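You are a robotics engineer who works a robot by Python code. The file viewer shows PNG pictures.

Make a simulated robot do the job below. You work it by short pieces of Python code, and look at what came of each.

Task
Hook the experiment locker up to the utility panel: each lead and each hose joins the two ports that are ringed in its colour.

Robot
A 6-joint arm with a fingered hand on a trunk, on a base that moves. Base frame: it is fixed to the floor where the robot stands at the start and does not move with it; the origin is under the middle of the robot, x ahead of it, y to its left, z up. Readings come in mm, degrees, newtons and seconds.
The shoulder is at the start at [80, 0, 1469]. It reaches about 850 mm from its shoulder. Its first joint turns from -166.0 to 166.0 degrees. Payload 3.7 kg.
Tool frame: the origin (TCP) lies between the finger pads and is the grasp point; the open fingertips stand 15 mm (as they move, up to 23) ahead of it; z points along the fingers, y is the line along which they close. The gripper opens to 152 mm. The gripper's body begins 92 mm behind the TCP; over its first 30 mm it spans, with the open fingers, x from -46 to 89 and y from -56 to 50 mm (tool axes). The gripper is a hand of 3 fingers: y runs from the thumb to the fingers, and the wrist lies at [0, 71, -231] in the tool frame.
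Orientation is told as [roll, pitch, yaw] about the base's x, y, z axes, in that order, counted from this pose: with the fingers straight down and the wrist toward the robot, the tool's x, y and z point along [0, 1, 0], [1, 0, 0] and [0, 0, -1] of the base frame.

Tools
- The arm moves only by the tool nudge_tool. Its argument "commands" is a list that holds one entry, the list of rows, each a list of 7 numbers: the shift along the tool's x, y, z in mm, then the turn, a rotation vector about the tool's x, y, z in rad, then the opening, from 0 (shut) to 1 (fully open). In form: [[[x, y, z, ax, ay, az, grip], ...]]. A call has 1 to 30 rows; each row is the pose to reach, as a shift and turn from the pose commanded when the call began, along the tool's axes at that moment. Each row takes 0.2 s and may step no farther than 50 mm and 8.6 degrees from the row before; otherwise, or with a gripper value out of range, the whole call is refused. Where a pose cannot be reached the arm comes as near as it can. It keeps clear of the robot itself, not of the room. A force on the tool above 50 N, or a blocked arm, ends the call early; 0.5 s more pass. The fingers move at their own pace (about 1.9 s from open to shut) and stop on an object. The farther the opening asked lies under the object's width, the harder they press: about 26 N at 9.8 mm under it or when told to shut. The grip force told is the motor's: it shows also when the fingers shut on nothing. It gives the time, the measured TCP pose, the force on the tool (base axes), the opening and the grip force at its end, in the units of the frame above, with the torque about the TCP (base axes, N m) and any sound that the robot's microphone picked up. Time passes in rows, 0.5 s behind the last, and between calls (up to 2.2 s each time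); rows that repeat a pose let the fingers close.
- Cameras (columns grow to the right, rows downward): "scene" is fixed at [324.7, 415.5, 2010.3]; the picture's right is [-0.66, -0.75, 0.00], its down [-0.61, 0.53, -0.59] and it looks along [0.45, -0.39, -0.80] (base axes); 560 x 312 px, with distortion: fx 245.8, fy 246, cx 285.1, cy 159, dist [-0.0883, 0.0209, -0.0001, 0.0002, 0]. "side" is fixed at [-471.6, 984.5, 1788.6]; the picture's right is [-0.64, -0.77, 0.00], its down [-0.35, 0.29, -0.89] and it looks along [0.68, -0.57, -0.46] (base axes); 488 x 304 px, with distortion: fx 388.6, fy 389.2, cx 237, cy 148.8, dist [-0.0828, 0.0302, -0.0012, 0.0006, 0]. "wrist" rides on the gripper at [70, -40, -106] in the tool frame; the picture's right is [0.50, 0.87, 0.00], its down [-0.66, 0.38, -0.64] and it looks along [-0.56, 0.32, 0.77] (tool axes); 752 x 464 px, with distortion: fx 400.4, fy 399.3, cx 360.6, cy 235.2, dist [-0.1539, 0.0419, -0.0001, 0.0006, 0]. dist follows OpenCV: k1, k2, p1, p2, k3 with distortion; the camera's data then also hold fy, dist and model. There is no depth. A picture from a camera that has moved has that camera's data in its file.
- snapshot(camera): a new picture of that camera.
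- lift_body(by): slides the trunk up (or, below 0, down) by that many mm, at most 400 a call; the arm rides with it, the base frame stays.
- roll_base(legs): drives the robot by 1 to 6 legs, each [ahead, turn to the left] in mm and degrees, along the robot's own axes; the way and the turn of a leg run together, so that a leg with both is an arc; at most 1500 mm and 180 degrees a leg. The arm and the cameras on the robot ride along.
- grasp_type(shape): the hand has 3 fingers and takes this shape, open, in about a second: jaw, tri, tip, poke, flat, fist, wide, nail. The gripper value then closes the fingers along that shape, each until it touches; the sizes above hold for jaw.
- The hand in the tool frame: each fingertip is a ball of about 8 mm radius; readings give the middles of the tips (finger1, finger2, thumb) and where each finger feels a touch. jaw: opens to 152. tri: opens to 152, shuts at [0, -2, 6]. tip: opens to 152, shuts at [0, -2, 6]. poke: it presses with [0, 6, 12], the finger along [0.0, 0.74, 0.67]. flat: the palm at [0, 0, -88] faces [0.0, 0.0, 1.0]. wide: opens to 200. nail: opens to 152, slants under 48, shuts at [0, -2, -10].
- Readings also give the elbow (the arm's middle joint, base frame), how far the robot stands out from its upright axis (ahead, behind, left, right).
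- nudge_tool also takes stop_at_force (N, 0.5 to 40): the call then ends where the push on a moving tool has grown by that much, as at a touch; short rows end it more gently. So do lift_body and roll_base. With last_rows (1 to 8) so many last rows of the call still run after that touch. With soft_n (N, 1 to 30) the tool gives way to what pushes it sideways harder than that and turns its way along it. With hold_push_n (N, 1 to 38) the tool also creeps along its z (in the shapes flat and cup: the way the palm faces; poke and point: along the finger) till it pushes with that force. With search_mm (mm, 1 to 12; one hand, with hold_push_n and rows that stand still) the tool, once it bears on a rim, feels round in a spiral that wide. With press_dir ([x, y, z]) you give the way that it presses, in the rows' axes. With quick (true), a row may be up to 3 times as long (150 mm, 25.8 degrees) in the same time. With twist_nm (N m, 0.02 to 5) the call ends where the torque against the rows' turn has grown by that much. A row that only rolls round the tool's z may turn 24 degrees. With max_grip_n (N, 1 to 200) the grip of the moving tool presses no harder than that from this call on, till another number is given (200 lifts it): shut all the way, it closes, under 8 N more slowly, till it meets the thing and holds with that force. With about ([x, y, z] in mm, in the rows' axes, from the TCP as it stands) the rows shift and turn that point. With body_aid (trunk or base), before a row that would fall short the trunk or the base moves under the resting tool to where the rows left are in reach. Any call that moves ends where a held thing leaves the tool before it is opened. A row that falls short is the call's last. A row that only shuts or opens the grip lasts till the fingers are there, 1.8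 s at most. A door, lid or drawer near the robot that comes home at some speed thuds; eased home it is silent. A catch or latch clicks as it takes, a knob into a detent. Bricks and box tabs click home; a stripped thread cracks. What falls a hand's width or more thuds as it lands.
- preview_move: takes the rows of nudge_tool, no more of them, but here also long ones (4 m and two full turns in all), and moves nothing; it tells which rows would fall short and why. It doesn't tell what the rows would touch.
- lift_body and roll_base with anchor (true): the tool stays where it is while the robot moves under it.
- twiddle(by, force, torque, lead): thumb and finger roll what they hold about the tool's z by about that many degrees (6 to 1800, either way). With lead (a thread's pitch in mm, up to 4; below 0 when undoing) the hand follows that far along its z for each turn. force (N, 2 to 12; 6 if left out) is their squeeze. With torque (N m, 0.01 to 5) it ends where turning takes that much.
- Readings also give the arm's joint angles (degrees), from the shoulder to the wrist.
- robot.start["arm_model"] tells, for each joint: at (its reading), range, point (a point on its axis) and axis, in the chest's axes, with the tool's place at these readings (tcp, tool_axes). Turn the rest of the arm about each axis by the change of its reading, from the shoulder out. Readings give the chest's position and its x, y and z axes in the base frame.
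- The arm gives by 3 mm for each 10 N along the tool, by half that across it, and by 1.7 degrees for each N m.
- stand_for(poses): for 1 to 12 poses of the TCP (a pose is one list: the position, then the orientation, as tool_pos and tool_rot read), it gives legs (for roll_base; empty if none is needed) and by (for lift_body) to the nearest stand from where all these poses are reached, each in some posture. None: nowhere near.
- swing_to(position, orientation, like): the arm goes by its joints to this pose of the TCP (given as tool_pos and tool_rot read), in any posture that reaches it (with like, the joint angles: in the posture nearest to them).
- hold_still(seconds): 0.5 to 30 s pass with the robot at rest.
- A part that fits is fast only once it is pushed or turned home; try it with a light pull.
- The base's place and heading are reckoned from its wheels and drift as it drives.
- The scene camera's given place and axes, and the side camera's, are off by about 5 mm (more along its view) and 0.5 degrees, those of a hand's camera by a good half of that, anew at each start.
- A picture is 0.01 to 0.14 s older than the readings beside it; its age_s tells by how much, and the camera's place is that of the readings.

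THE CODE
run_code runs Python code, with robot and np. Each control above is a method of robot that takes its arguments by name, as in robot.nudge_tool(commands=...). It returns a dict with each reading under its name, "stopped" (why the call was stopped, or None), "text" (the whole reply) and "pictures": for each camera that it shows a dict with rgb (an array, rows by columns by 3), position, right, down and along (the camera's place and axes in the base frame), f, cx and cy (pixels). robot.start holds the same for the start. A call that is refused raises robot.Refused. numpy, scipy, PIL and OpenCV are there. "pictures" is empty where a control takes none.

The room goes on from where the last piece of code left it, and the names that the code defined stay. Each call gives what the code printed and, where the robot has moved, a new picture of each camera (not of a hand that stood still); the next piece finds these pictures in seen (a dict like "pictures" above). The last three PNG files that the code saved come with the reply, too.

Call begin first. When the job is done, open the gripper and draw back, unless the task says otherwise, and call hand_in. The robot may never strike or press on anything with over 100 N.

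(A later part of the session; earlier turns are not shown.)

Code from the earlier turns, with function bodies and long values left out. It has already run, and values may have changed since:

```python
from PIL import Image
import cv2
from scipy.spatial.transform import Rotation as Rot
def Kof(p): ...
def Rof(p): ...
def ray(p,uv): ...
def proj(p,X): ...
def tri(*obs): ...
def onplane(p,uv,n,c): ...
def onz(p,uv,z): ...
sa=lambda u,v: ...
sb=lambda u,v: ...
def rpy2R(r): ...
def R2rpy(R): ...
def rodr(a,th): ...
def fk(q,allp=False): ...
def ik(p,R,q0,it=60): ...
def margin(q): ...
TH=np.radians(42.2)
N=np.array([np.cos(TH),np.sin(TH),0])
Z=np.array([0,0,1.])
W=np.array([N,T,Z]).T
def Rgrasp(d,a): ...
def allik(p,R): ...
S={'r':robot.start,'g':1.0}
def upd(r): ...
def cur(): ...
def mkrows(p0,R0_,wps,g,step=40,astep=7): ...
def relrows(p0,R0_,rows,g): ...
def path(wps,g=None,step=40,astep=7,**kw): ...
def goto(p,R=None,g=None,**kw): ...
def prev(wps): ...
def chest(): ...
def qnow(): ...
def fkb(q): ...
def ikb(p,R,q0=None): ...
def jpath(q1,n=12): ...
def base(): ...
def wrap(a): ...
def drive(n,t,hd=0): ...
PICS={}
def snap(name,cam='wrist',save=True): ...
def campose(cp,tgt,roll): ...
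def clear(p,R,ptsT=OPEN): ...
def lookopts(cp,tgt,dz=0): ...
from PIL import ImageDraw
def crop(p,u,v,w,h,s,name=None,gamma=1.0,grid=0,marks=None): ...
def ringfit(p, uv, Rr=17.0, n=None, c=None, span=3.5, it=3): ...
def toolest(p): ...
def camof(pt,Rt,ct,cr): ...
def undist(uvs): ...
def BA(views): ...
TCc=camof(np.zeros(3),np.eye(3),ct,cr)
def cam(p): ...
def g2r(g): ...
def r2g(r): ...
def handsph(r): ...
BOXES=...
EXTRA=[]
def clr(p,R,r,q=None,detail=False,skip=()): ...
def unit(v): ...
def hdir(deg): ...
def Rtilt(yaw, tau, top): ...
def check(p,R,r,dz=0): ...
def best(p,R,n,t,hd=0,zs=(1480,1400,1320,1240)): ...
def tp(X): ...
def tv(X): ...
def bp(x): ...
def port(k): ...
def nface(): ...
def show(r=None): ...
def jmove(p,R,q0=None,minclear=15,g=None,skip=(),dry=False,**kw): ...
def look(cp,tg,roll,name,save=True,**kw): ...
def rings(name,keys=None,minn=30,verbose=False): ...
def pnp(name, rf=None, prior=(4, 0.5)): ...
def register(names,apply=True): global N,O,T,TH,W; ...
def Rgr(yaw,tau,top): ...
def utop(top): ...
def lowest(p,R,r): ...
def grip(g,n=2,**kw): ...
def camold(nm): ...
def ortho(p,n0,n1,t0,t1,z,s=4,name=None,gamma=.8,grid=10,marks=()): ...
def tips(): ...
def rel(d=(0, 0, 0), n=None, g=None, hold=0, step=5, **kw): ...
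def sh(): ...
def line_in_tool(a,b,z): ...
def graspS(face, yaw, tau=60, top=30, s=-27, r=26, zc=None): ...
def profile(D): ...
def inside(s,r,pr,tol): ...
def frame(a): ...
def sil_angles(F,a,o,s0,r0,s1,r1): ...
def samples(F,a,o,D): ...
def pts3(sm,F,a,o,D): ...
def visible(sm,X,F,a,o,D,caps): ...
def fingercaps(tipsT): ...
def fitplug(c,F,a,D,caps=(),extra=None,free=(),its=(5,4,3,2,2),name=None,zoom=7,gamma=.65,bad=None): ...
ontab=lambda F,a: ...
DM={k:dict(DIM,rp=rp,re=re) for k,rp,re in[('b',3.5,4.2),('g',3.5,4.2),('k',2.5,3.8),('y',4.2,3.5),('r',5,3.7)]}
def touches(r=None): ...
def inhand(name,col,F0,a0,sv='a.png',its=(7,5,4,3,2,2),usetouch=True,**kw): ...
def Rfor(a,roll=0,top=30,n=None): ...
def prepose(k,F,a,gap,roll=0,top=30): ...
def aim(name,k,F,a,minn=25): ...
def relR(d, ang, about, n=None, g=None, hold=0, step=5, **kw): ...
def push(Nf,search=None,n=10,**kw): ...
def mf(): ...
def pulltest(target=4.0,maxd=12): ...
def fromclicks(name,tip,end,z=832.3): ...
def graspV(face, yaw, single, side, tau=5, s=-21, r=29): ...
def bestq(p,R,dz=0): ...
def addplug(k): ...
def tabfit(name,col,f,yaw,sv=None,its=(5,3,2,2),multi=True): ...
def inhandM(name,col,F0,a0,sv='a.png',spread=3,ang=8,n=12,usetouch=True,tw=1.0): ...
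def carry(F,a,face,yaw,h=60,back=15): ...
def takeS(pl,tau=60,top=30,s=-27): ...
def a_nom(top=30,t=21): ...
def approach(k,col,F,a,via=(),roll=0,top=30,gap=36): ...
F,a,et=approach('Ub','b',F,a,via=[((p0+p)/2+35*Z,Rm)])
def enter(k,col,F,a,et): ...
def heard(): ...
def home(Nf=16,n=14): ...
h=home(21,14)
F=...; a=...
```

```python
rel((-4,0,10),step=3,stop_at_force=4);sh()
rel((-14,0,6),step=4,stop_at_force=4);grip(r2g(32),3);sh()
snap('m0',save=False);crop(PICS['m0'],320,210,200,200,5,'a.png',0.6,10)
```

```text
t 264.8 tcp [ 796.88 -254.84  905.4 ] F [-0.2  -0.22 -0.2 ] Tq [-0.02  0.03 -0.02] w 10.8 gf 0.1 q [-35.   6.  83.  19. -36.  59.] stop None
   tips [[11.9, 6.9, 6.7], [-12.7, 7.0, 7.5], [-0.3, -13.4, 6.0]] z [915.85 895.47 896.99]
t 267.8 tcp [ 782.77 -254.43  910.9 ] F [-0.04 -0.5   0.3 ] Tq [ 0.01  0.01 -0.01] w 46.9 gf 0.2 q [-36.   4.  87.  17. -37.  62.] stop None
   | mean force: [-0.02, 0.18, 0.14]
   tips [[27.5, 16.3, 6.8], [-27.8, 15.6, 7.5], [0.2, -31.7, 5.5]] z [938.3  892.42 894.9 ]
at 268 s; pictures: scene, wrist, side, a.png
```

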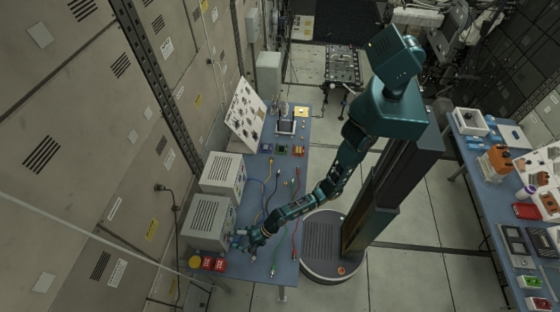

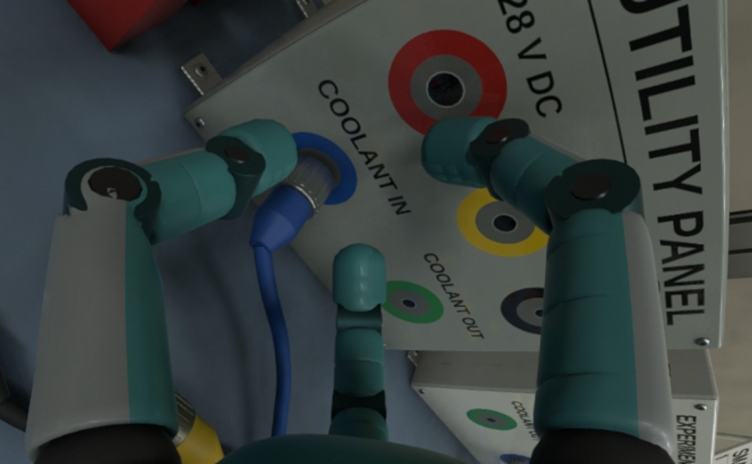

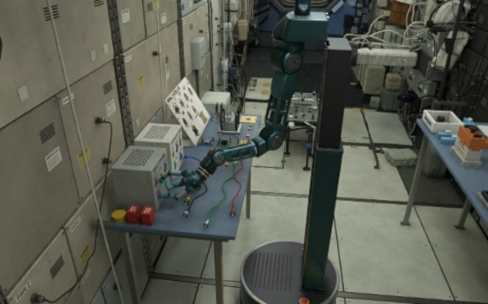

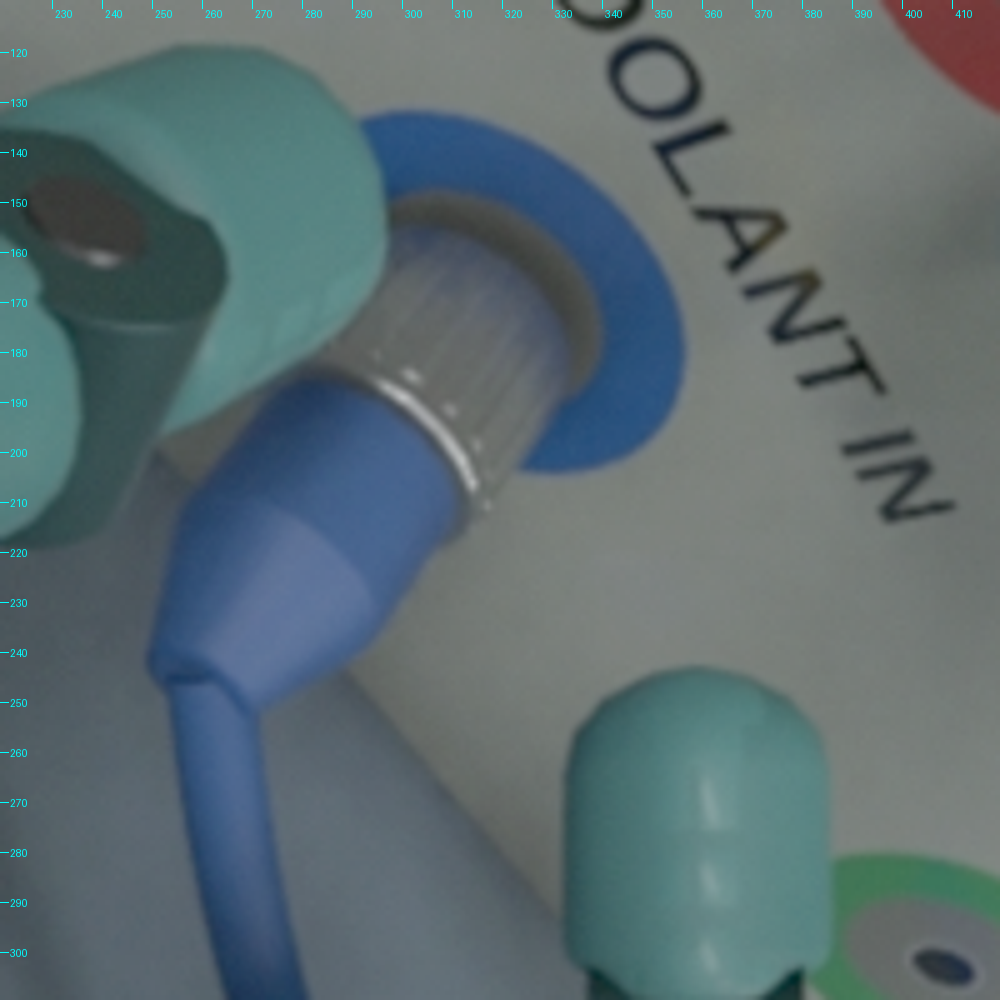

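```python
def campnp(name):
    c=cam(name);rf=rings(name,minn=25)
    if rf:
        x,_,_=pnp(name,rf,prior=(1.5,0.2));Rx=Rot.from_rotvec(np.radians(W@x[3:])).as_matrix()
        for k in('right','down','along'):c[k]=Rx@c[k]
        c['position']=c['position']+W@x[:3]
    return c
def gapfit(name,k,sv=None,g0=(0,1.5,3,4.5)):
    c=campnp(name);p,R=PICS[name]['tool'];caps=[(p+R@x,r) for x,r in fingercaps(PICS[name]['tips'])];P=port(k);n=nface();best_=None
    ex=lambda F,a:np.r_[tv(F-P)[1:]/0.3,tv(a-n)[1:]/0.04]
    for g in g0:
        F,a,D,info=fitplug(c,P-g*n,n,DM[k[1]],caps=caps,extra=ex,its=(3,2,2));sc=info['n']*(1.7-info['rms'])
        if best_ is None or sc>best_[0]:best_=(sc,F,a)
    F,a,D,info=fitplug(c,best_[1],best_[2],DM[k[1]],caps=caps,extra=ex,its=(2,),name=sv)
    print(k,'gap etc',tv(P-F),'axis',tv(a),info['n'],round(info['rms'],2));return tv(P-F)[0]
gp=gapfit('m0','Ub','a.png')
def centred(k,gap,s=-27,tau=78,roll=0,top=30):
    a=a_nom(top,90-tau);R=Rfor(a,roll,top);return port(k)+(s-gap)*nface()-R@[0,0,5.0],R
p,R=centred('Ub',gp);q,e=ikb(p,R);print(tp(p),q,e,clr(p,R,30,q,True))
grip(r2g(29))
r=path([(p+8*Z-6*N,R),(p,R)],step=4,astep=3,stop_at_force=4);sh()
snap('m1',save=False);c=campnp('m1');print('cam corr',tv(c['position']-cam('m1')['position']))
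```

```text
Ub gap etc [ 2.69 -0.03 -0.02] axis [1.   0.02 0.07] 80 1.05
[ 783.85 -254.77  874.12] [-40.34   5.97   0.    69.8   -0.53 -14.04  74.7 ] 0.007484209072328431 {'table': (22.4, 12), 'util': (14.0, 8)}
t 271.4 tcp [ 785.22 -255.29  873.7 ] F [-0.18  0.7   1.1 ] Tq [-0.04 -0.02 -0.03] w 41.0 gf 0.1 q [-40.   6.  69.   1. -14.  74.] stop None
   tips [[25.0, 14.0, 6.1], [-24.8, 15.0, 5.9], [0.5, -29.2, 5.8]] z [900.36 858.72 858.67]
cam corr [ 0.52 -1.63  0.96]
at 272 s; pictures: scene, wrist, side, a.png
```

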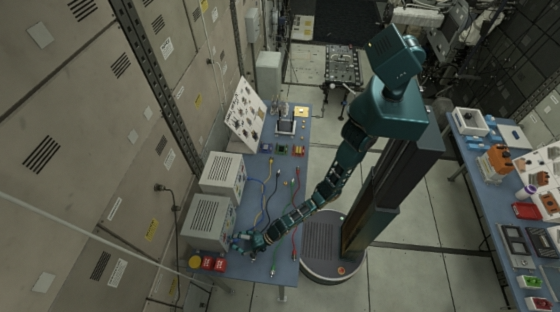

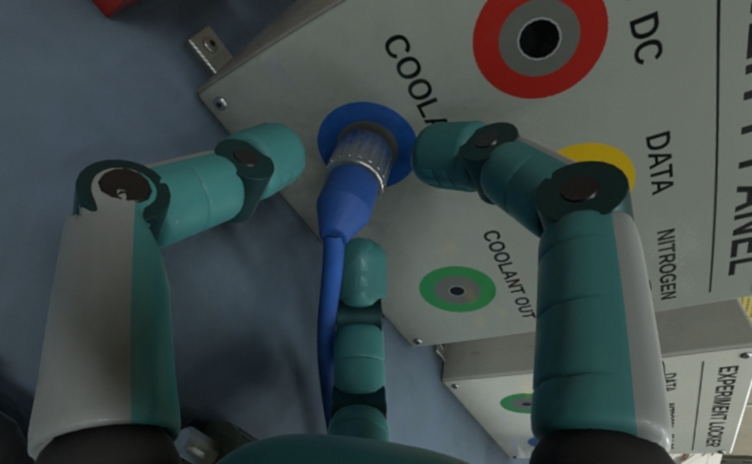

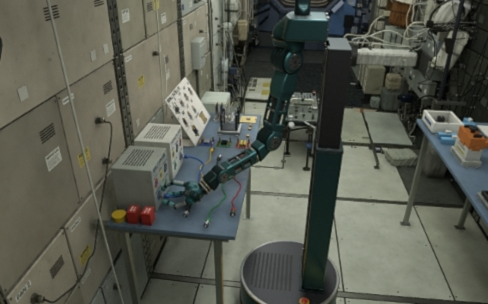

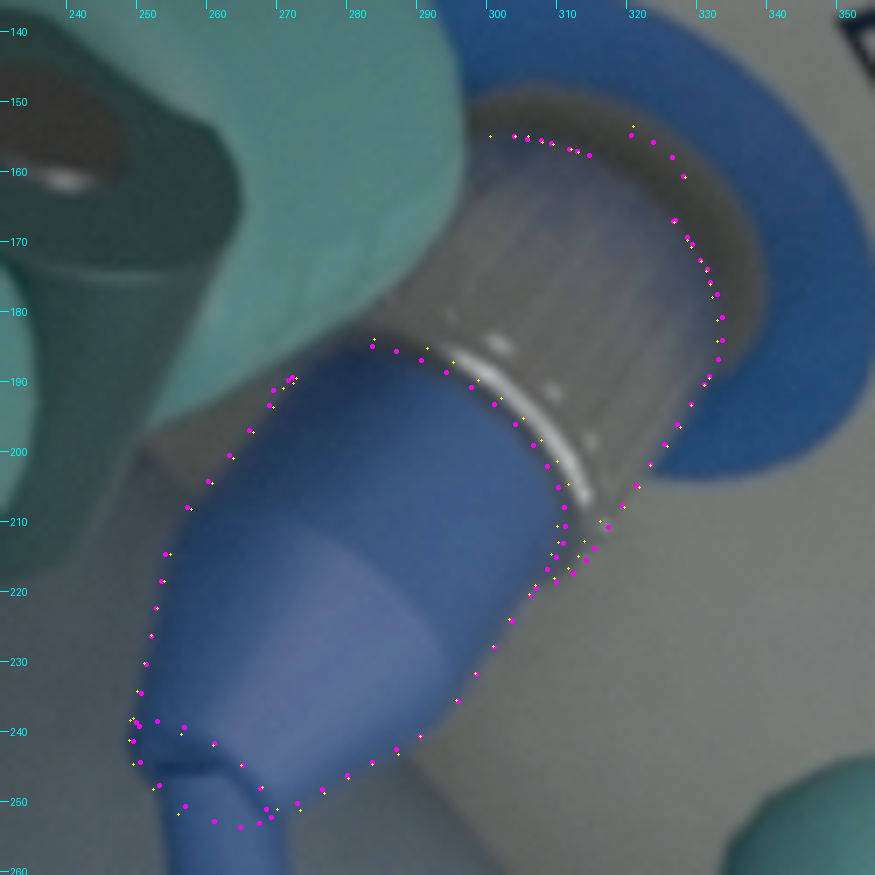

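```python
rel((0,1.5,-0.5),hold=1)
grip(r2g(21),2);sh()
grip(r2g(13),3);sh()
push(18,n=14);sh();h=heard()
snap('i4',save=False);crop(PICS['i4'],350,190,130,150,6,'a.png',0.6,10)
```

```text
t 273.6 tcp [ 785.25 -254.51  874.1 ] F [ 0.05 -0.85 -0.6 ] Tq [-0.03 -0.02  0.02] w 25.9 gf 0.1 q [-40.   6.  68.  -1. -13.  75.] stop None
   | mean force: [0.25, -0.42, 0.7]
   tips [[18.8, 11.1, 6.8], [-19.1, 11.5, 6.9], [-0.1, -20.4, 6.0]] z [894.04 862.08 862.81]
t 275.1 tcp [ 785.5  -253.92  873.9 ] F [ 2.02  0.61 -0.5 ] Tq [-0.08 -0.01  0.02] w 17.4 gf 21.7 q [-40.   7.  68.  -1. -13.  75.] stop None
   | mean force: [0.46, 0.24, 0.11]
   | touch: [[7.4, 4.8, 4.9], [-11.9, 4.1, 6.5], [-0.9, -12.6, 4.6]]
   tips [[12.5, 8.0, 4.0], [-13.7, 8.3, 5.6], [0.3, -17.0, 6.4]] z [887.57 865.17 864.53]
t 278.2 tcp [ 789.73 -254.75  874.  ] F [-18.25   0.89   3.7 ] Tq [-0.03  0.01  0.03] w 18.7 gf 22.6 q [-39.   8.  67.   5. -13.  68.] stop None
   | mean force: [-12.34, -9.23, 3.04]
   | touch: [[6.7, 5.1, 5.4], [-10.9, 3.8, 4.9], [-1.3, -12.1, 5.4]]
   | heard: snap
   tips [[12.5, 8.0, 4.0], [-13.7, 8.3, 5.6], [0.3, -17.0, 6.4]] z [887.66 865.34 864.54]
at 278 s; pictures: scene, wrist, side, a.png
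```

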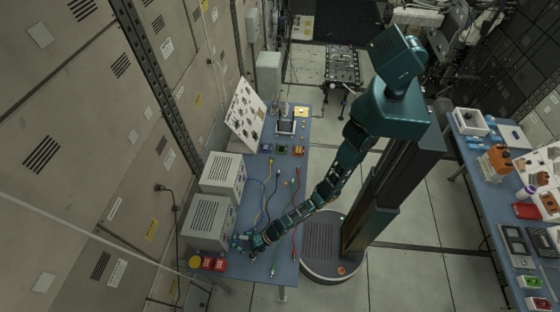

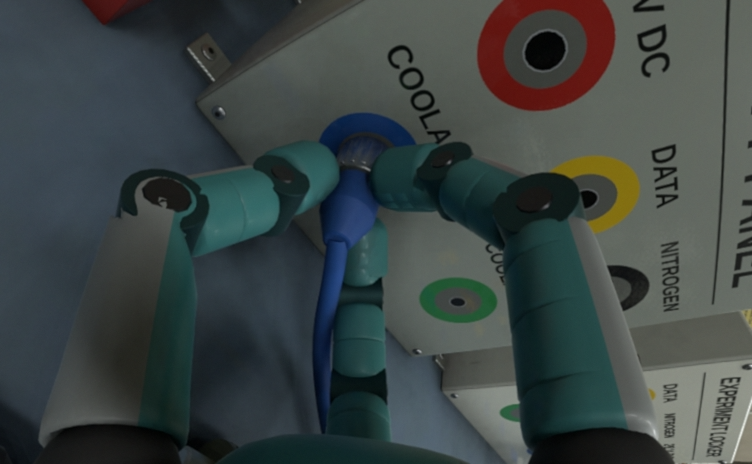

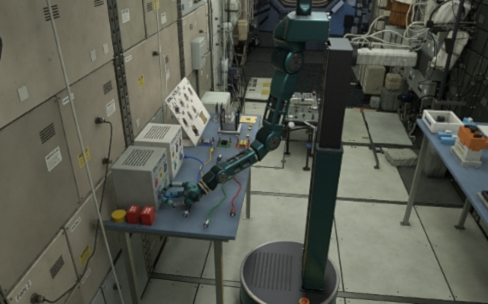

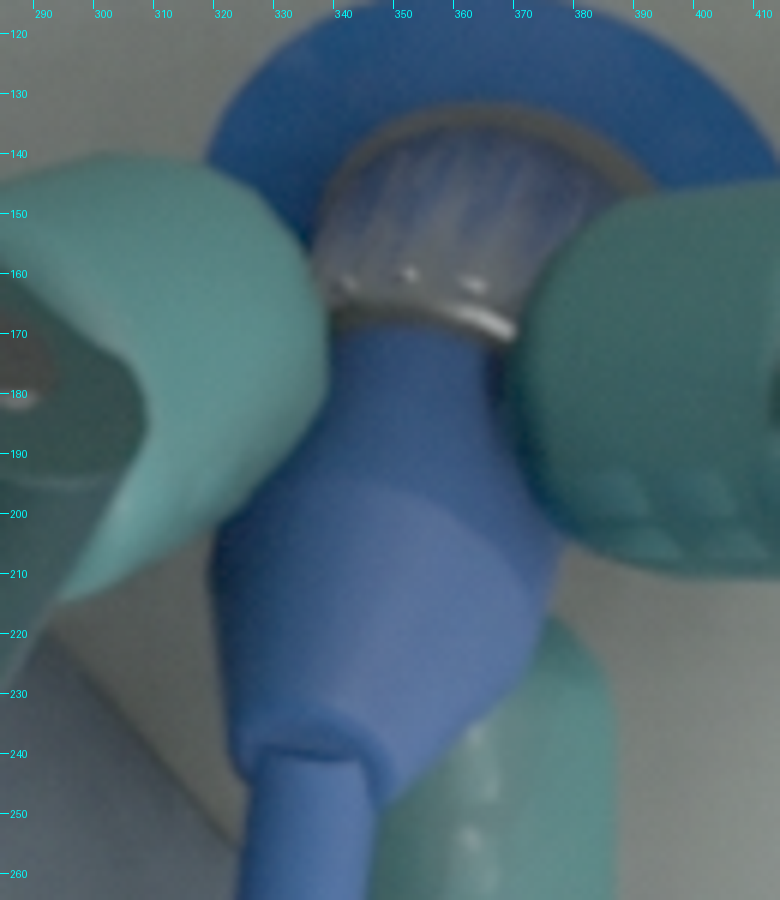

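```python
print(pulltest(maxd=20))
def release(up=True):
    f=mf()[0];rel((float(np.clip(f*.6,0,3.5)),0,0),hold=1)
    grip(r2g(31),3);show()
    r=rel((-6,0,5),step=3,stop_at_force=4)
    if not r['stopped']: r=rel((-22,0,16),step=5,stop_at_force=4)
    show()
release()
snap('m2',save=False);gapfit('m2','Ub','a.png');addplug('Ub')
r=rel((-40,0,50),step=12,stop_at_force=4);show()
```

```text
back 2.5 F [-15.38   0.2    2.82] tcp [ 789.58 -254.62  874.2 ] []
  back 5.0 F [-10.17  -0.37   2.34] tcp [ 789.36 -254.56  874.2 ] []
  back 7.5 F [-4.94  0.19  0.97] tcp [ 788.98 -254.08  874.6 ] []
  back 10.0 F [-1.52 -0.71  0.34] tcp [ 788.76 -254.02  874.8 ] []
  back 11.8 F [ 2.05 -1.73  0.25] tcp [ 788.31 -253.48  875.4 ] []
  back 12.5 F [ 3.72 -0.51 -0.07] tcp [ 788.17 -253.49  875.5 ] []
  back 13.1 F [ 4.15 -0.85  0.12] tcp [ 788.17 -253.49  875.5 ] []
True
t 287.1 tcp [ 789.28 -254.35  874.  ] F [ 0.96 -0.73  0.1 ] Tq [-0.02 -0.01  0.01] w 47.1 gf 0.1 q [-40.   7.  68.   1. -13.  73.] stop None
   | mean force: [0.2, 0.1, 0.41]
t 289.6 tcp [ 760.4  -253.35  894.4 ] F [-0.74  0.53 -0.3 ] Tq [0.01 0.   0.02] w 46.8 gf 0.0 q [-43.   2.  79.  -8. -19.  84.] stop None
Ub gap etc [-0.22 -0.5   0.05] axis [1.   0.01 0.04] 92 1.07
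t 292.5 tcp [ 722.16 -253.38  944.7 ] F [-0.03 -0.64 -1.  ] Tq [-0.03 -0.02  0.02] w 46.8 gf 0.0 q [-49.  -4.  97. -15. -32.  91.] stop None
at 292 s; pictures: scene, wrist, side, a.png
```

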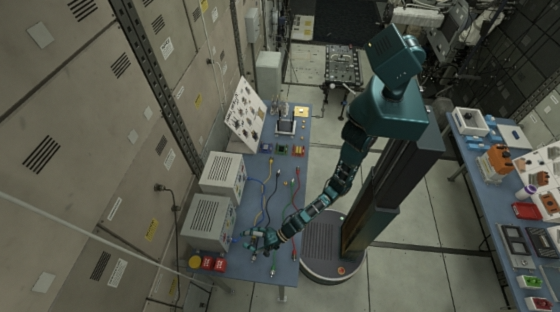

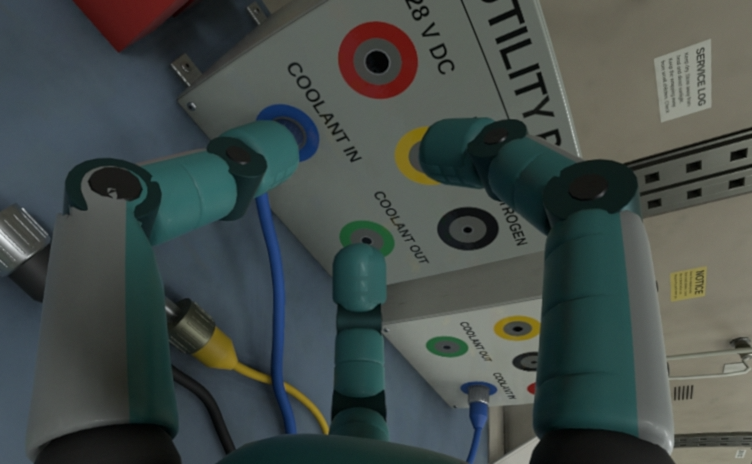

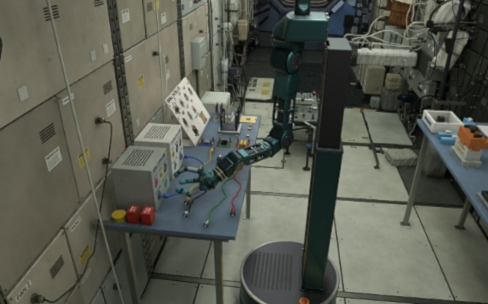

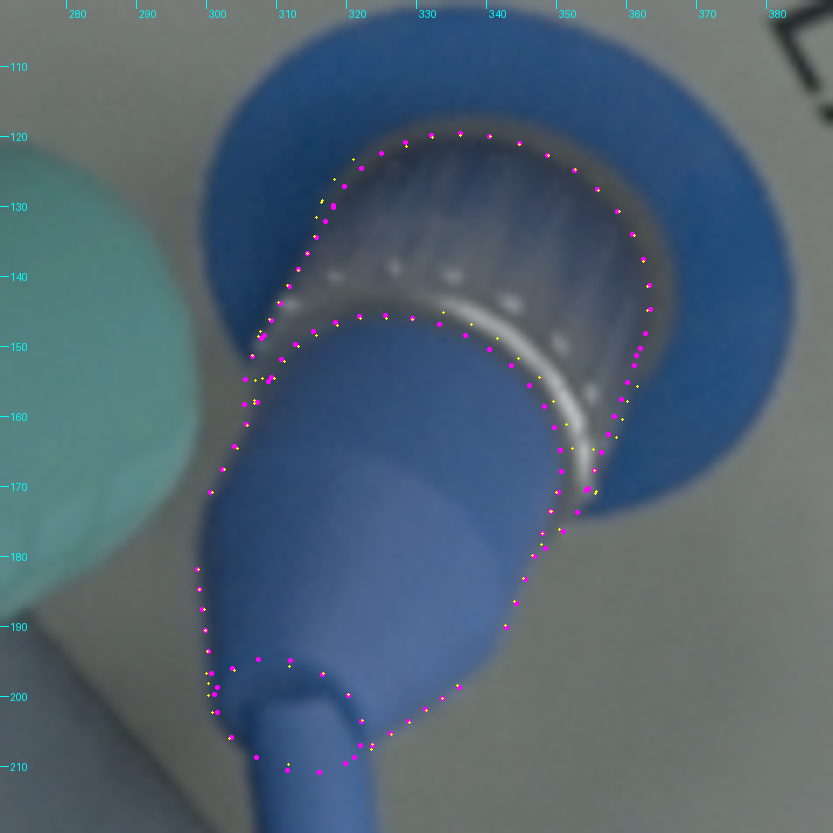

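```python
def lookauto(cp,tg,name,save=False,minclear=20):
    opts=[]
    for roll in range(-120,61,15):
        p,R=campose(bp(cp),bp(tg),roll);q,e=ikb(p,R)
        if e<1 and q[1]>-18 and margin(q)>5:
            c,_=jmove(p,R,dry=True)
            if c>=minclear:opts.append((np.abs(q-qnow()).sum()-margin(q),roll))
    assert opts,'no view'
    return look(cp,tg,min(opts)[1],name,save=save,minclear=minclear)
def mosaic(names,n0=480,n1=830,t0=-830,t1=-100,z=828,s=1.7,name='a.png'):
    acc=None
    for nm in names:
        c=cam(nm);im=np.array(ortho(c,n0,n1,t0,t1,z,s,grid=100000)).astype(float)
        m=np.ones((464,752),np.uint8)*255
        for x,r in fingercaps(PICS[nm]['tips'])+[(np.array(h[:3]),h[3]) for h in handsph(8+PICS[nm].get('w',150)/2)[:27]]:
            Y=Rof(TCc)@(x-TCc['position'])
            if Y[2]>15 and np.abs(Y[:2]/Y[2]).max()<1.6: u=proj(TCc,x)[0];cv2.circle(m,(int(u[0]),int(u[1])),int(1.15*r*400/Y[2]),0,-1)
        m[425:]=0;c2=dict(c);c2['rgb']=np.dstack([cv2.distanceTransform(np.pad(m,1)[...],cv2.DIST_L2,3)[1:-1,1:-1].clip(0,255).astype(np.uint8)]*3)
        wgt=np.array(ortho(c2,n0,n1,t0,t1,z,s,gamma=1,grid=100000))[...,0].astype(float)
        if acc is None:acc,bw=im*(wgt>0)[...,None],wgt
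        else:k=wgt>bw;acc[k]=im[k];bw=np.maximum(bw,wgt)
    im=Image.fromarray(acc.astype(np.uint8));d=ImageDraw.Draw(im)
    for t in range(int(np.ceil(t0/50))*50,int(t1),50): X=(t1-t)*s;d.line([X,0,X,8],fill='cyan');d.text((X+1,8),str(t),fill='cyan')
    for n in range(int(np.ceil(n0/50))*50,int(n1),50): Yy=(n1-n)*s;d.line([0,Yy,8,Yy],fill='cyan');d.text((10,Yy-5),str(n),fill='cyan')
    im.save(name)
rel((-30,0,40),step=25);grip(1.0,2)
lookauto((600,-240,1120),(640,-240,828),'o1')
lookauto((610,-430,1110),(640,-430,828),'o2')
lookauto((600,-640,1100),(630,-640,828),'o3')
mosaic(['o1','o2','o3'])
```

```text
t 297.7 tcp [ 624.15 -238.49  988.8 ] F [ 0.54 -0.75 -0.3 ] Tq [ 0.02 -0.01  0.  ] w 151.7 gf 0.0 q [-54. -12. 125.  -6. -40. 142.] stop None
t 301.4 tcp [ 630.93 -425.86  977.5 ] F [0.06 0.22 0.  ] Tq [-0.02  0.03 -0.02] w 151.7 gf 0.0 q [  18.  -11.  124.   73. -106.   64.] stop None
t 303.7 tcp [ 621.05 -643.27  964.3 ] F [-0.05 -0.36  0.  ] Tq [ 0.    0.   -0.02] w 151.7 gf 0.1 q [  59.  -14.  121.   75. -100.   64.] stop None
at 304 s; pictures: scene, wrist, side, a.png
```

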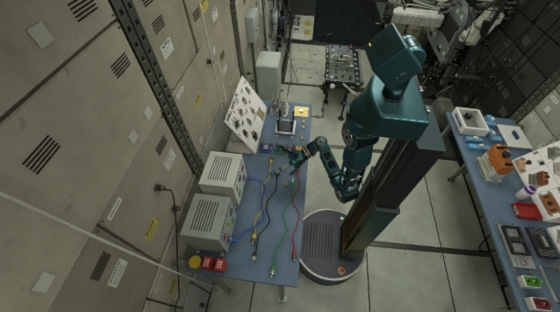

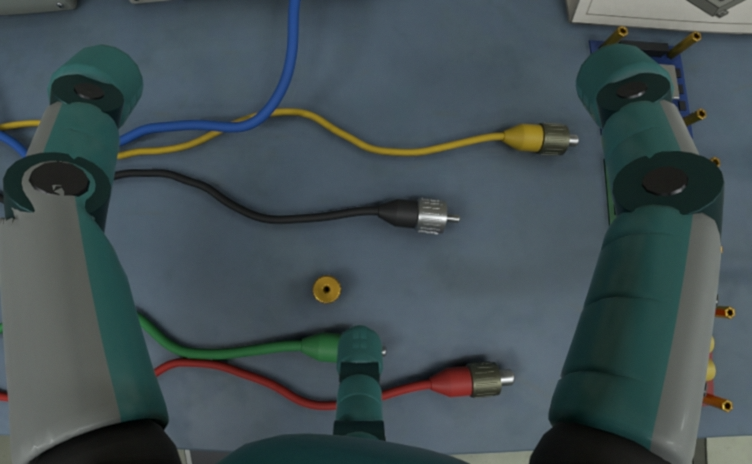

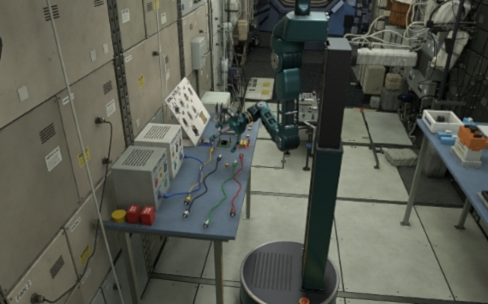

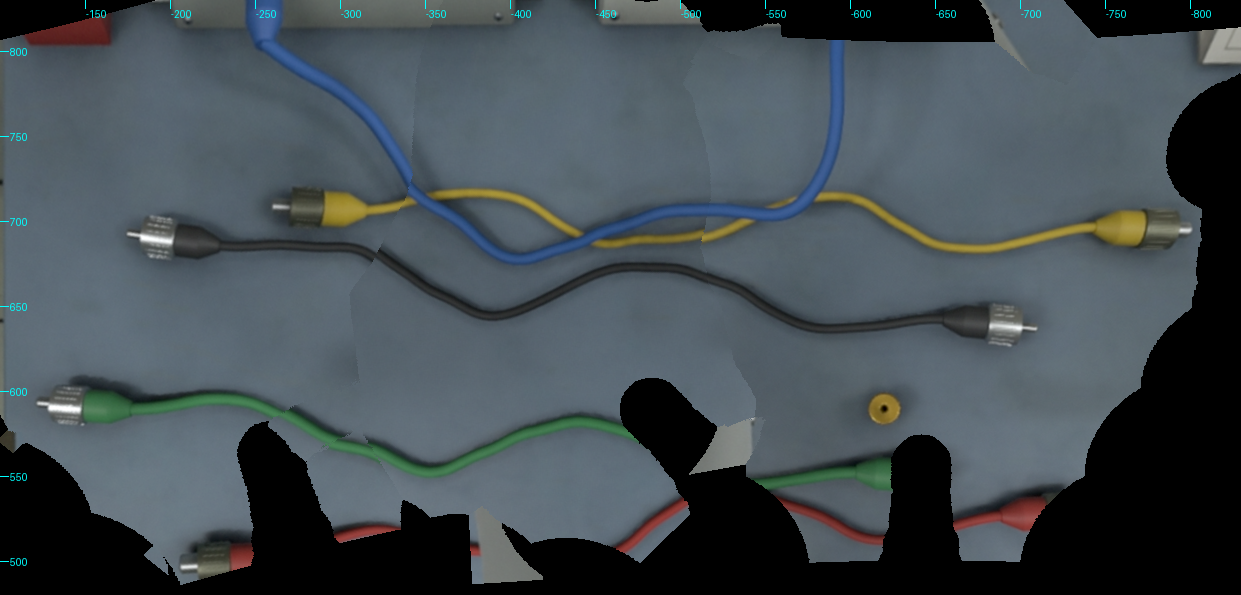

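```python
del BOXES['nut'];EXTRA.append(('nut',np.array([590.5,-619.5,828]),11))
GR=((551.7,-647.4),-93.5)
for single in (30,150,270):
    p,R=graspV(*GR,single,-1,tau=0,s=-25,r=28);p2,R2=graspV((622,-555),-45,single,-1,tau=0,s=-25,r=28)
    print(single,clr(p,R,28,detail=True),[bestq(p,R,dz) for dz in(0,70)],[bestq(p2,R2,dz) for dz in (0,70)])
for yw in (-45,-30):print(bestq(*graspS((622,-555),yw)),clr(*graspS((622,-555),yw),27,detail=True))
GL=((594,-134),87)
for top,tau in((30,60),(270,57)):print([bestq(*graspS(*GL,top=top,tau=tau),dz) for dz in(0,70)],clr(*graspS(*GL,top=top,tau=tau),27,detail=True))
print(S['r']['chest position'],S['r']['trunk travel left (down, up)'])
```

```text
30 {'table': (-1.0, 8), 'nut': (7.2, 17)} [(31, [11, -15, 116, -32, -76, -127]), (47, [11, -14, 100, -35, -63, -118])] [(10, [-2, -14, 115, -11, -63, -162]), (14, [-2, -13, 99, -14, -48, -158])]
150 {'table': (-1.0, 8), 'nut': (7.2, 26)} [(12, [39, -7, 109, 41, -103, 93]), (24, [39, -7, 93, 40, -91, 83])] [None, (10, [15, 4, 82, 35, -105, 63])]
270 {'table': (-1.0, 8), 'nut': (7.2, 8)} [None, None] [None, None]
None {'table': (-0.8, 15)}
None {'table': (-0.8, 15), 'nut': (37.6, 15)}
[(18, [-29, 13, 69, 46, -97, -18]), (34, [-29, 21, 38, 47, -81, -34])] {'table': (-0.8, 15)}
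[(48, [-27, 5, 61, 110, -67, 60]), None] {'table': (-0.1, 6)}
[528.5, -221.7, 1392.6] [-750.0, 90.0]
at 304 s; pictures: none, as the robot has not moved
```

```python
def best(p,R,n,t,hd=0,zs=(1460,1390,1320,1250)):
    h=TH+np.radians(hd);Rc=Rot.from_euler('z',h).as_matrix();o=[]
    for z in zs:
        c=bp([n,t,z]);bm=-1
        for s in ([0,10,0,80,0,-60,40],[0,10,0,80,70,-70,20],[0,20,0,70,-40,-70,-100],[0,20,0,70,0,-50,130]):
            q,e=ik(Rc.T@(p-c),Rc.T@R,s,25)
            if e<0.5: bm=max(bm,min(margin(q),(q[1]+19)*2))
        o.append(round(bm))
    return o
F0=np.array([1.3,.8,28.5]);a0=a_nom()
cases={'gR vert':graspV(*GR,150,-1,tau=0),'gR put':graspV((622,-555),-55,150,-1,tau=0),'gR tilt':graspS((622,-555),-55),'gL':graspS(*GL),'gL th':graspS(*GL,top=270,tau=57),
'kL':graspS((691,-186),87),'kL th':graspS((691,-186),87,top=270,tau=57),'yL th':graspS((708,-270),87,top=270,tau=57),'yR':graspS((695,-785),-92),'kR':graspS((638,-697),-95),'rR':graspS((532,-731),-87),'rL':graspS((500,-215),87),'rL th':graspS((500,-215),87,top=270,tau=57)}
for k in('Lg','Ug','Uk','Lr','Ur'):cases[k]=prepose(k,F0,a0,5)
st=[(242,-519),(170,-520),(170,-440),(180,-360)]
print(st)
for k,(p,R) in cases.items(): print(k.ljust(8),[best(p,R,*s) for s in st])
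```

```text
[(242, -519), (170, -520), (170, -440), (180, -360)]
gR vert  [[23, 11, -1, -1], [29, 17, 6, -1], [24, 12, 1, -1], [24, 10, -1, -1]]
gR put   [[14, 2, -1, -1], [20, 7, -1, -1], [16, 2, -1, -1], [15, -1, -1, -1]]
gR tilt  [[4, -1, -1, -1], [20, 15, 14, 19], [16, 8, 6, 11], [16, 7, 5, 10]]
gL       [[33, 18, 7, -1], [-1, 21, 8, -1], [-1, 11, -1, -1], [23, 2, -1, -1]]
gL th    [[-1, 47, 37, 35], [-1, 37, 48, 50], [-1, 32, 35, 37], [-1, 20, 22, 24]]
kL       [[-1, 17, 3, -1], [-1, -1, 14, -1], [-1, -1, 4, -1], [-1, -1, -1, -1]]
kL th    [[-1, 32, 39, 41], [-1, -1, 35, 38], [-1, -1, 25, 28], [-1, -1, 15, 17]]
yL th    [[-1, 22, 25, 28], [-1, -1, 24, 27], [-1, -1, 15, 17], [-1, -1, -1, 7]]
yR       [[15, 33, 44, 38], [-1, 26, 39, 44], [-1, 38, 50, 50], [-1, 40, 62, 56]]
kR       [[0, 15, 26, 28], [-1, 14, 26, 33], [5, 26, 38, 40], [17, 41, 50, 45]]
rR       [[-1, -1, -1, -1], [16, 10, 8, 13], [24, 16, 14, 19], [35, 27, 25, 26]]
rL       [[22, 11, 0, -1], [21, 8, -1, -1], [12, -1, -1, -1], [5, -1, -1, -1]]
rL th    [[26, 8, -1, -1], [30, 30, 21, 19], [17, 18, 20, 18], [4, 1, 1, 4]]
Lg       [[37, 29, 28, 26], [52, 53, 48, 37], [45, 50, 40, 30], [30, 42, 32, 23]]
Ug       [[42, 34, 33, 29], [47, 58, 55, 43], [53, 52, 50, 39], [55, 50, 47, 36]]
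Uk       [[32, 31, 28, 18], [57, 54, 42, 32], [52, 50, 39, 30], [51, 46, 35, 24]]
Lr       [[40, 31, 22, 12], [47, 37, 28, 19], [41, 31, 23, 15], [31, 27, 19, 11]]
Ur       [[54, 52, 40, 31], [59, 67, 54, 44], [62, 58, 45, 35], [50, 48, 38, 28]]
at 304 s; pictures: none, as the robot has not moved
```

```python
upd(robot.roll_base(legs=[[-65,0]]));b,h=base();print(tp(b),h-np.degrees(TH));show()
lookauto((590,-520,1060),(819,-540,915),'w1')
lookauto((590,-420,1070),(819,-400,915),'w2')
lookauto((600,-320,1060),(819,-320,915),'w3')
register(['w1','w2','w3'])
for nm in ['w1','w2','w3']: print(pnp(nm,prior=(1.5,.2)))
```

```text
[ 176.78 -517.17    0.  ] -0.4833109542738896
t 305.3 tcp [ 557.33 -641.19  963.7 ] F [ 0.41  0.31 -0.2 ] Tq [0.02 0.02 0.01] w 151.7 gf 0.0 q [  59.  -14.  121.   75. -100.   64.] stop None
t 308.9 tcp [ 703.97 -525.86  995.4 ] F [-0.09  0.35  0.  ] Tq [-0.01 -0.04  0.03] w 151.7 gf 0.0 q [  31.    6.   89.   74. -102.   -7.] stop None
t 310.3 tcp [ 707.65 -402.28  996.4 ] F [-0.15  0.13 -1.  ] Tq [ 0.    0.   -0.01] w 151.7 gf 0.1 q [ 13.   5.  92.  73. -96.  -1.] stop None
t 311.7 tcp [ 712.54 -315.46  991.9 ] F [ 0.01 -0.14  0.3 ] Tq [ 0.01 -0.02  0.04] w 151.7 gf 0.0 q [ -4.   2.  95.  70. -74.   5.] stop None
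[['Lb', 'Lg', 'Lk', 'Lr', 'Ly', 'Ug', 'Uk'], ['Lk', 'Ly', 'Ub', 'Ug', 'Uk', 'Ur', 'Uy'], ['Ly', 'Ub', 'Ug', 'Uk', 'Ur', 'Uy']]
dn,dt,dyaw [-1.33  0.46  0.06] [[ 0.01  0.47 -0.57  0.08  0.07  0.05]
 [-0.36 -0.42 -0.19  0.01 -0.   -0.03]
 [ 0.35 -0.05 -0.2  -0.07  0.02 -0.02]]
(array([ 0.29,  0.32, -0.65,  0.11, -0.02,  0.05]), np.float64(0.055439494367653414), ['Lb', 'Lg', 'Lk', 'Lr', 'Ly', 'Ug', 'Uk'])
(array([-0.59, -0.1 , -0.24,  0.01, -0.02, -0.02]), np.float64(0.06443205571696103), ['Lk', 'Ly', 'Ub', 'Ug', 'Uk', 'Ur', 'Uy'])
(array([ 0.25, -0.27, -0.17, -0.04,  0.07, -0.02]), np.float64(0.045018081442256344), ['Ly', 'Ub', 'Ug', 'Uk', 'Ur', 'Uy'])
at 312 s; pictures: scene, wrist, side
```

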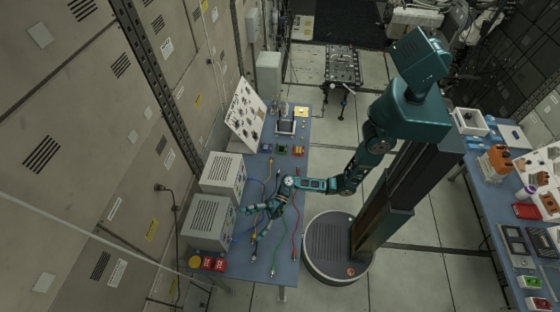

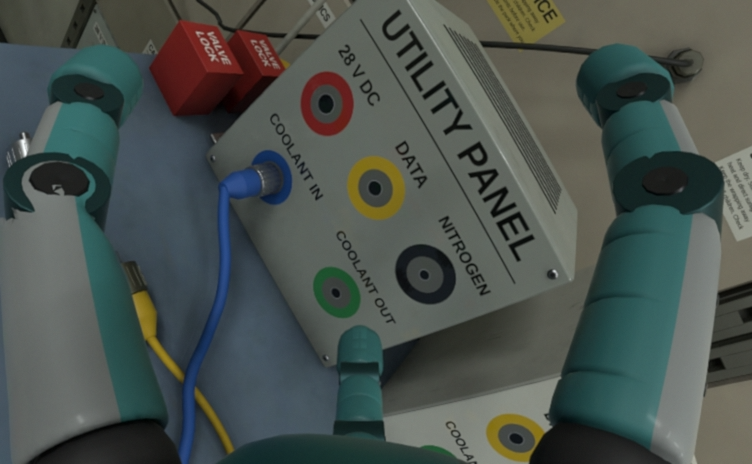

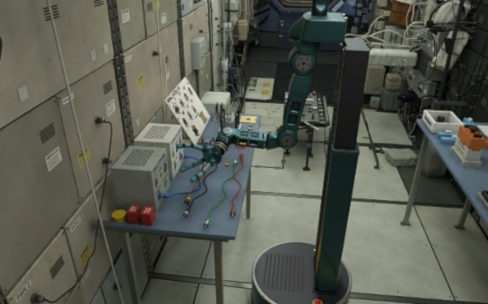

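```python
def trunk(z):
    dz=z-S['r']['chest position'][2];r=upd(robot.lift_body(by=float(dz)));show();return r
grip(r2g(28),2);rel((-60,0,0),step=30);trunk(1460)
p,R=graspV(*GR,150,-1,tau=0,s=-25,r=28);print(bestq(p,R),bestq(p+60*Z,R))
qs=np.array([35,0,0,90,40,-85,83.])
jmove(p+70*Z,R,qs,minclear=30);show()
goto(p+30*Z,R,step=15);show()
snap('n0',save=False);GR=tabfit('n0','g',*GR,'a.png')
```

```text
t 316.5 tcp [ 655.63 -314.72 1057.3 ] F [-0.38 -0.73 -0.1 ] Tq [-0.01 -0.01  0.  ] w 39.0 gf 0.1 q [ -5.  -8. 105.  69. -74.   5.] stop None
(28, [32, 2, 85, 40, -87, 89]) (18, [32, 1, 99, 40, -97, 97])
t 320.8 tcp [ 558.94 -622.24  906.8 ] F [-0.05  0.85 -0.2 ] Tq [-0.03 -0.02 -0.03] w 39.0 gf 0.1 q [ 31.   2. 100.  40. -98.  99.] stop None
t 321.9 tcp [ 558.2  -622.92  862.4 ] F [-0.22  0.2  -0.3 ] Tq [0.   0.   0.02] w 39.0 gf 0.1 q [ 32.   2.  90.  40. -91.  92.] stop None
g [ 552.98 -648.47  832.13] -94.4 pitch -2.9 67 0.79
at 322 s; pictures: scene, wrist, side, a.png
```

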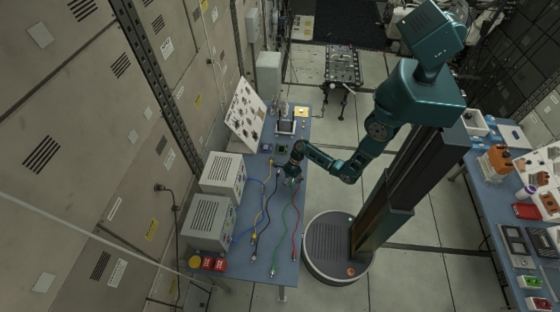

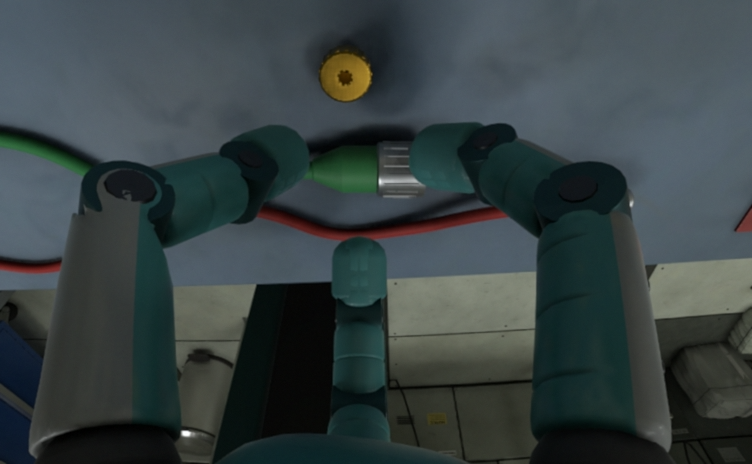

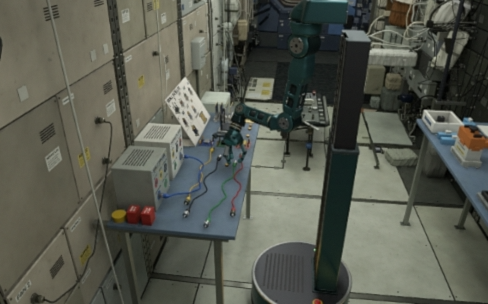

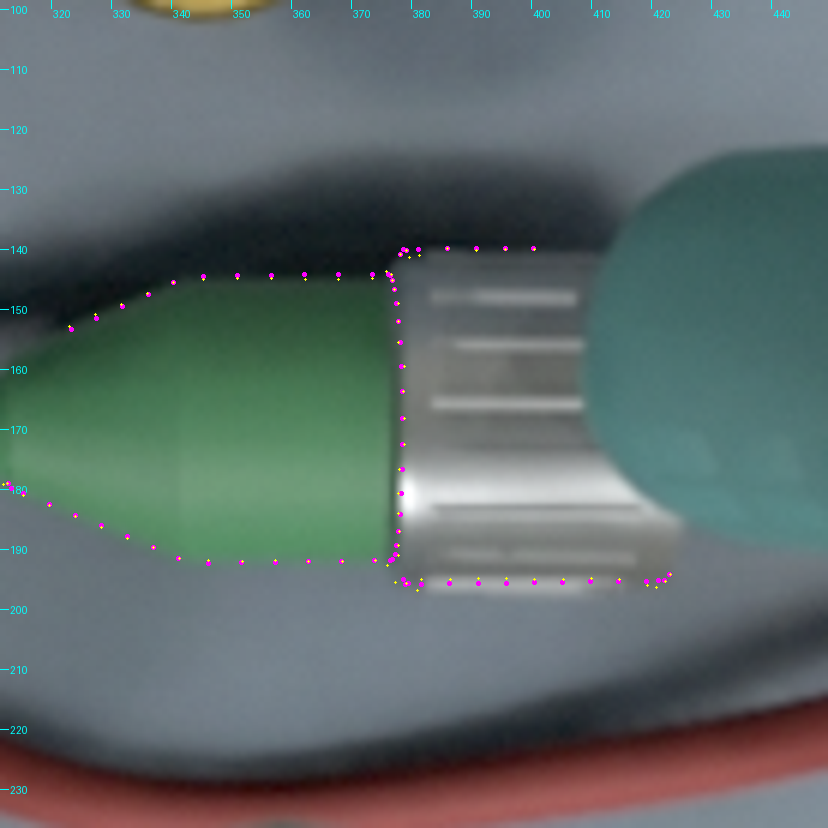

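```python
def takeV(pl,single,side,tau=0,s=-24,rend=18):
    p,R=graspV(*pl,single,side,tau=tau,s=s,r=28)
    r=goto(p+7*Z,R,step=4,stop_at_force=6)
    if r['stopped']: sh();return False
    dz=tp(p)[2]-0.3-tp(r['tool_pos'])[2]
    r=rel((0,0,dz),step=1.5,hold=2,stop_at_force=8);sh()
    if tips()[:,2].min()>832.5: return False
    f=mf()[2];rel((0,0,-1.2 if f<2 else 0),g=r2g(24),hold=2);sh()
    f=mf()[2];rel((0,0,-1.0 if f<2 else 0),g=r2g(21),hold=2)
    rel((0,0,0),g=r2g(rend),hold=2);sh()
    r=rel((0,0,14),step=2.5,hold=2);sh();return not r['stopped']
ok=takeV(GR,150,-1)
if ok:
    snap('n1',save=False);R=cur()[1];a0=R.T@hdir(GR[1]);F,a=inhandM('n1','g',5*utop(150)+[0,0,5]+24*a0,a0,usetouch=False,n=14,ang=10)
```

```text
t 326.2 tcp [ 558.05 -623.99  836.3 ] F [0.3  0.94 2.7 ] Tq [-0.    0.08  0.01] w 41.8 gf 0.1 q [ 32.   2.  84.  40. -85.  88.] stop None
   | mean force: [-0.92, 0.45, 3.42]
   | touch: [[21.1, 16.0, 15.7], [-23.5, 12.9, 14.8], -]
   tips [[23.4, 13.7, 5.7], [-24.4, 14.3, 5.1], [-0.3, -29.6, 6.4]] z [830.79 831.05 829.85]
t 328.1 tcp [ 558.7  -625.51  838.7 ] F [ 0.07 -0.07 -0.6 ] Tq [-0.01 -0.    0.  ] w 32.7 gf 0.0 q [ 32.   2.  85.  40. -86.  89.] stop stopped in row 3: the held thing left the tool; the commanded pose is now the measured one
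   | mean force: [-0.41, 0.34, 1.85]
   | stopped in row 3: the held thing left the tool; the commanded pose is now the measured one
   tips [[22.6, 13.1, 6.0], [-22.6, 13.2, 5.8], [-0.1, -24.1, 5.7]] z [832.92 832.73 832.96]
t 330.7 tcp [ 559.19 -625.41  837.  ] F [0.11 0.57 1.3 ] Tq [0.01 0.04 0.03] w 21.9 gf 6.2 q [ 32.   2.  84.  40. -86.  89.] stop None
   | mean force: [-0.14, -0.04, 0.7]
   | touch: [[8.2, 10.3, 5.1], [-13.6, 8.9, 6.3], [-2.9, -10.6, 6.3]]
   tips [[14.4, 8.2, 4.6], [-18.8, 11.2, 6.9], [-0.2, -15.0, 4.3]] z [832.54 829.96 832.67]
t 332.8 tcp [ 558.62 -624.1   851.9 ] F [ 0.76  0.25 -0.5 ] Tq [ 0.01 -0.01  0.01] w 21.2 gf 3.8 q [ 32.   2.  88.  40. -88.  91.] stop None
   | mean force: [-0.39, 0.01, -0.28]
   | touch: [[8.7, 11.2, 7.3], [-13.5, 8.3, 7.0], [-5.2, -12.8, 7.8]]
   tips [[15.2, 8.8, 6.9], [-20.1, 10.7, 7.1], [-0.3, -16.6, 4.4]] z [845.15 844.64 847.47]
F [ 2.47 27.12  9.23] a [ 0.35  0.94 -0.03] off z 91.6 toward 69 {'n': 46, 'rms': 0.9807564214998904, 'sd': array([0.26, 0.25, 0.4 , 0.73, 0.21])} touch s,r [(-12.7, 11.7), (-23.2, 8.8), (-40.0, 7.3)]
at 333 s; pictures: scene, wrist, side, a.png
```

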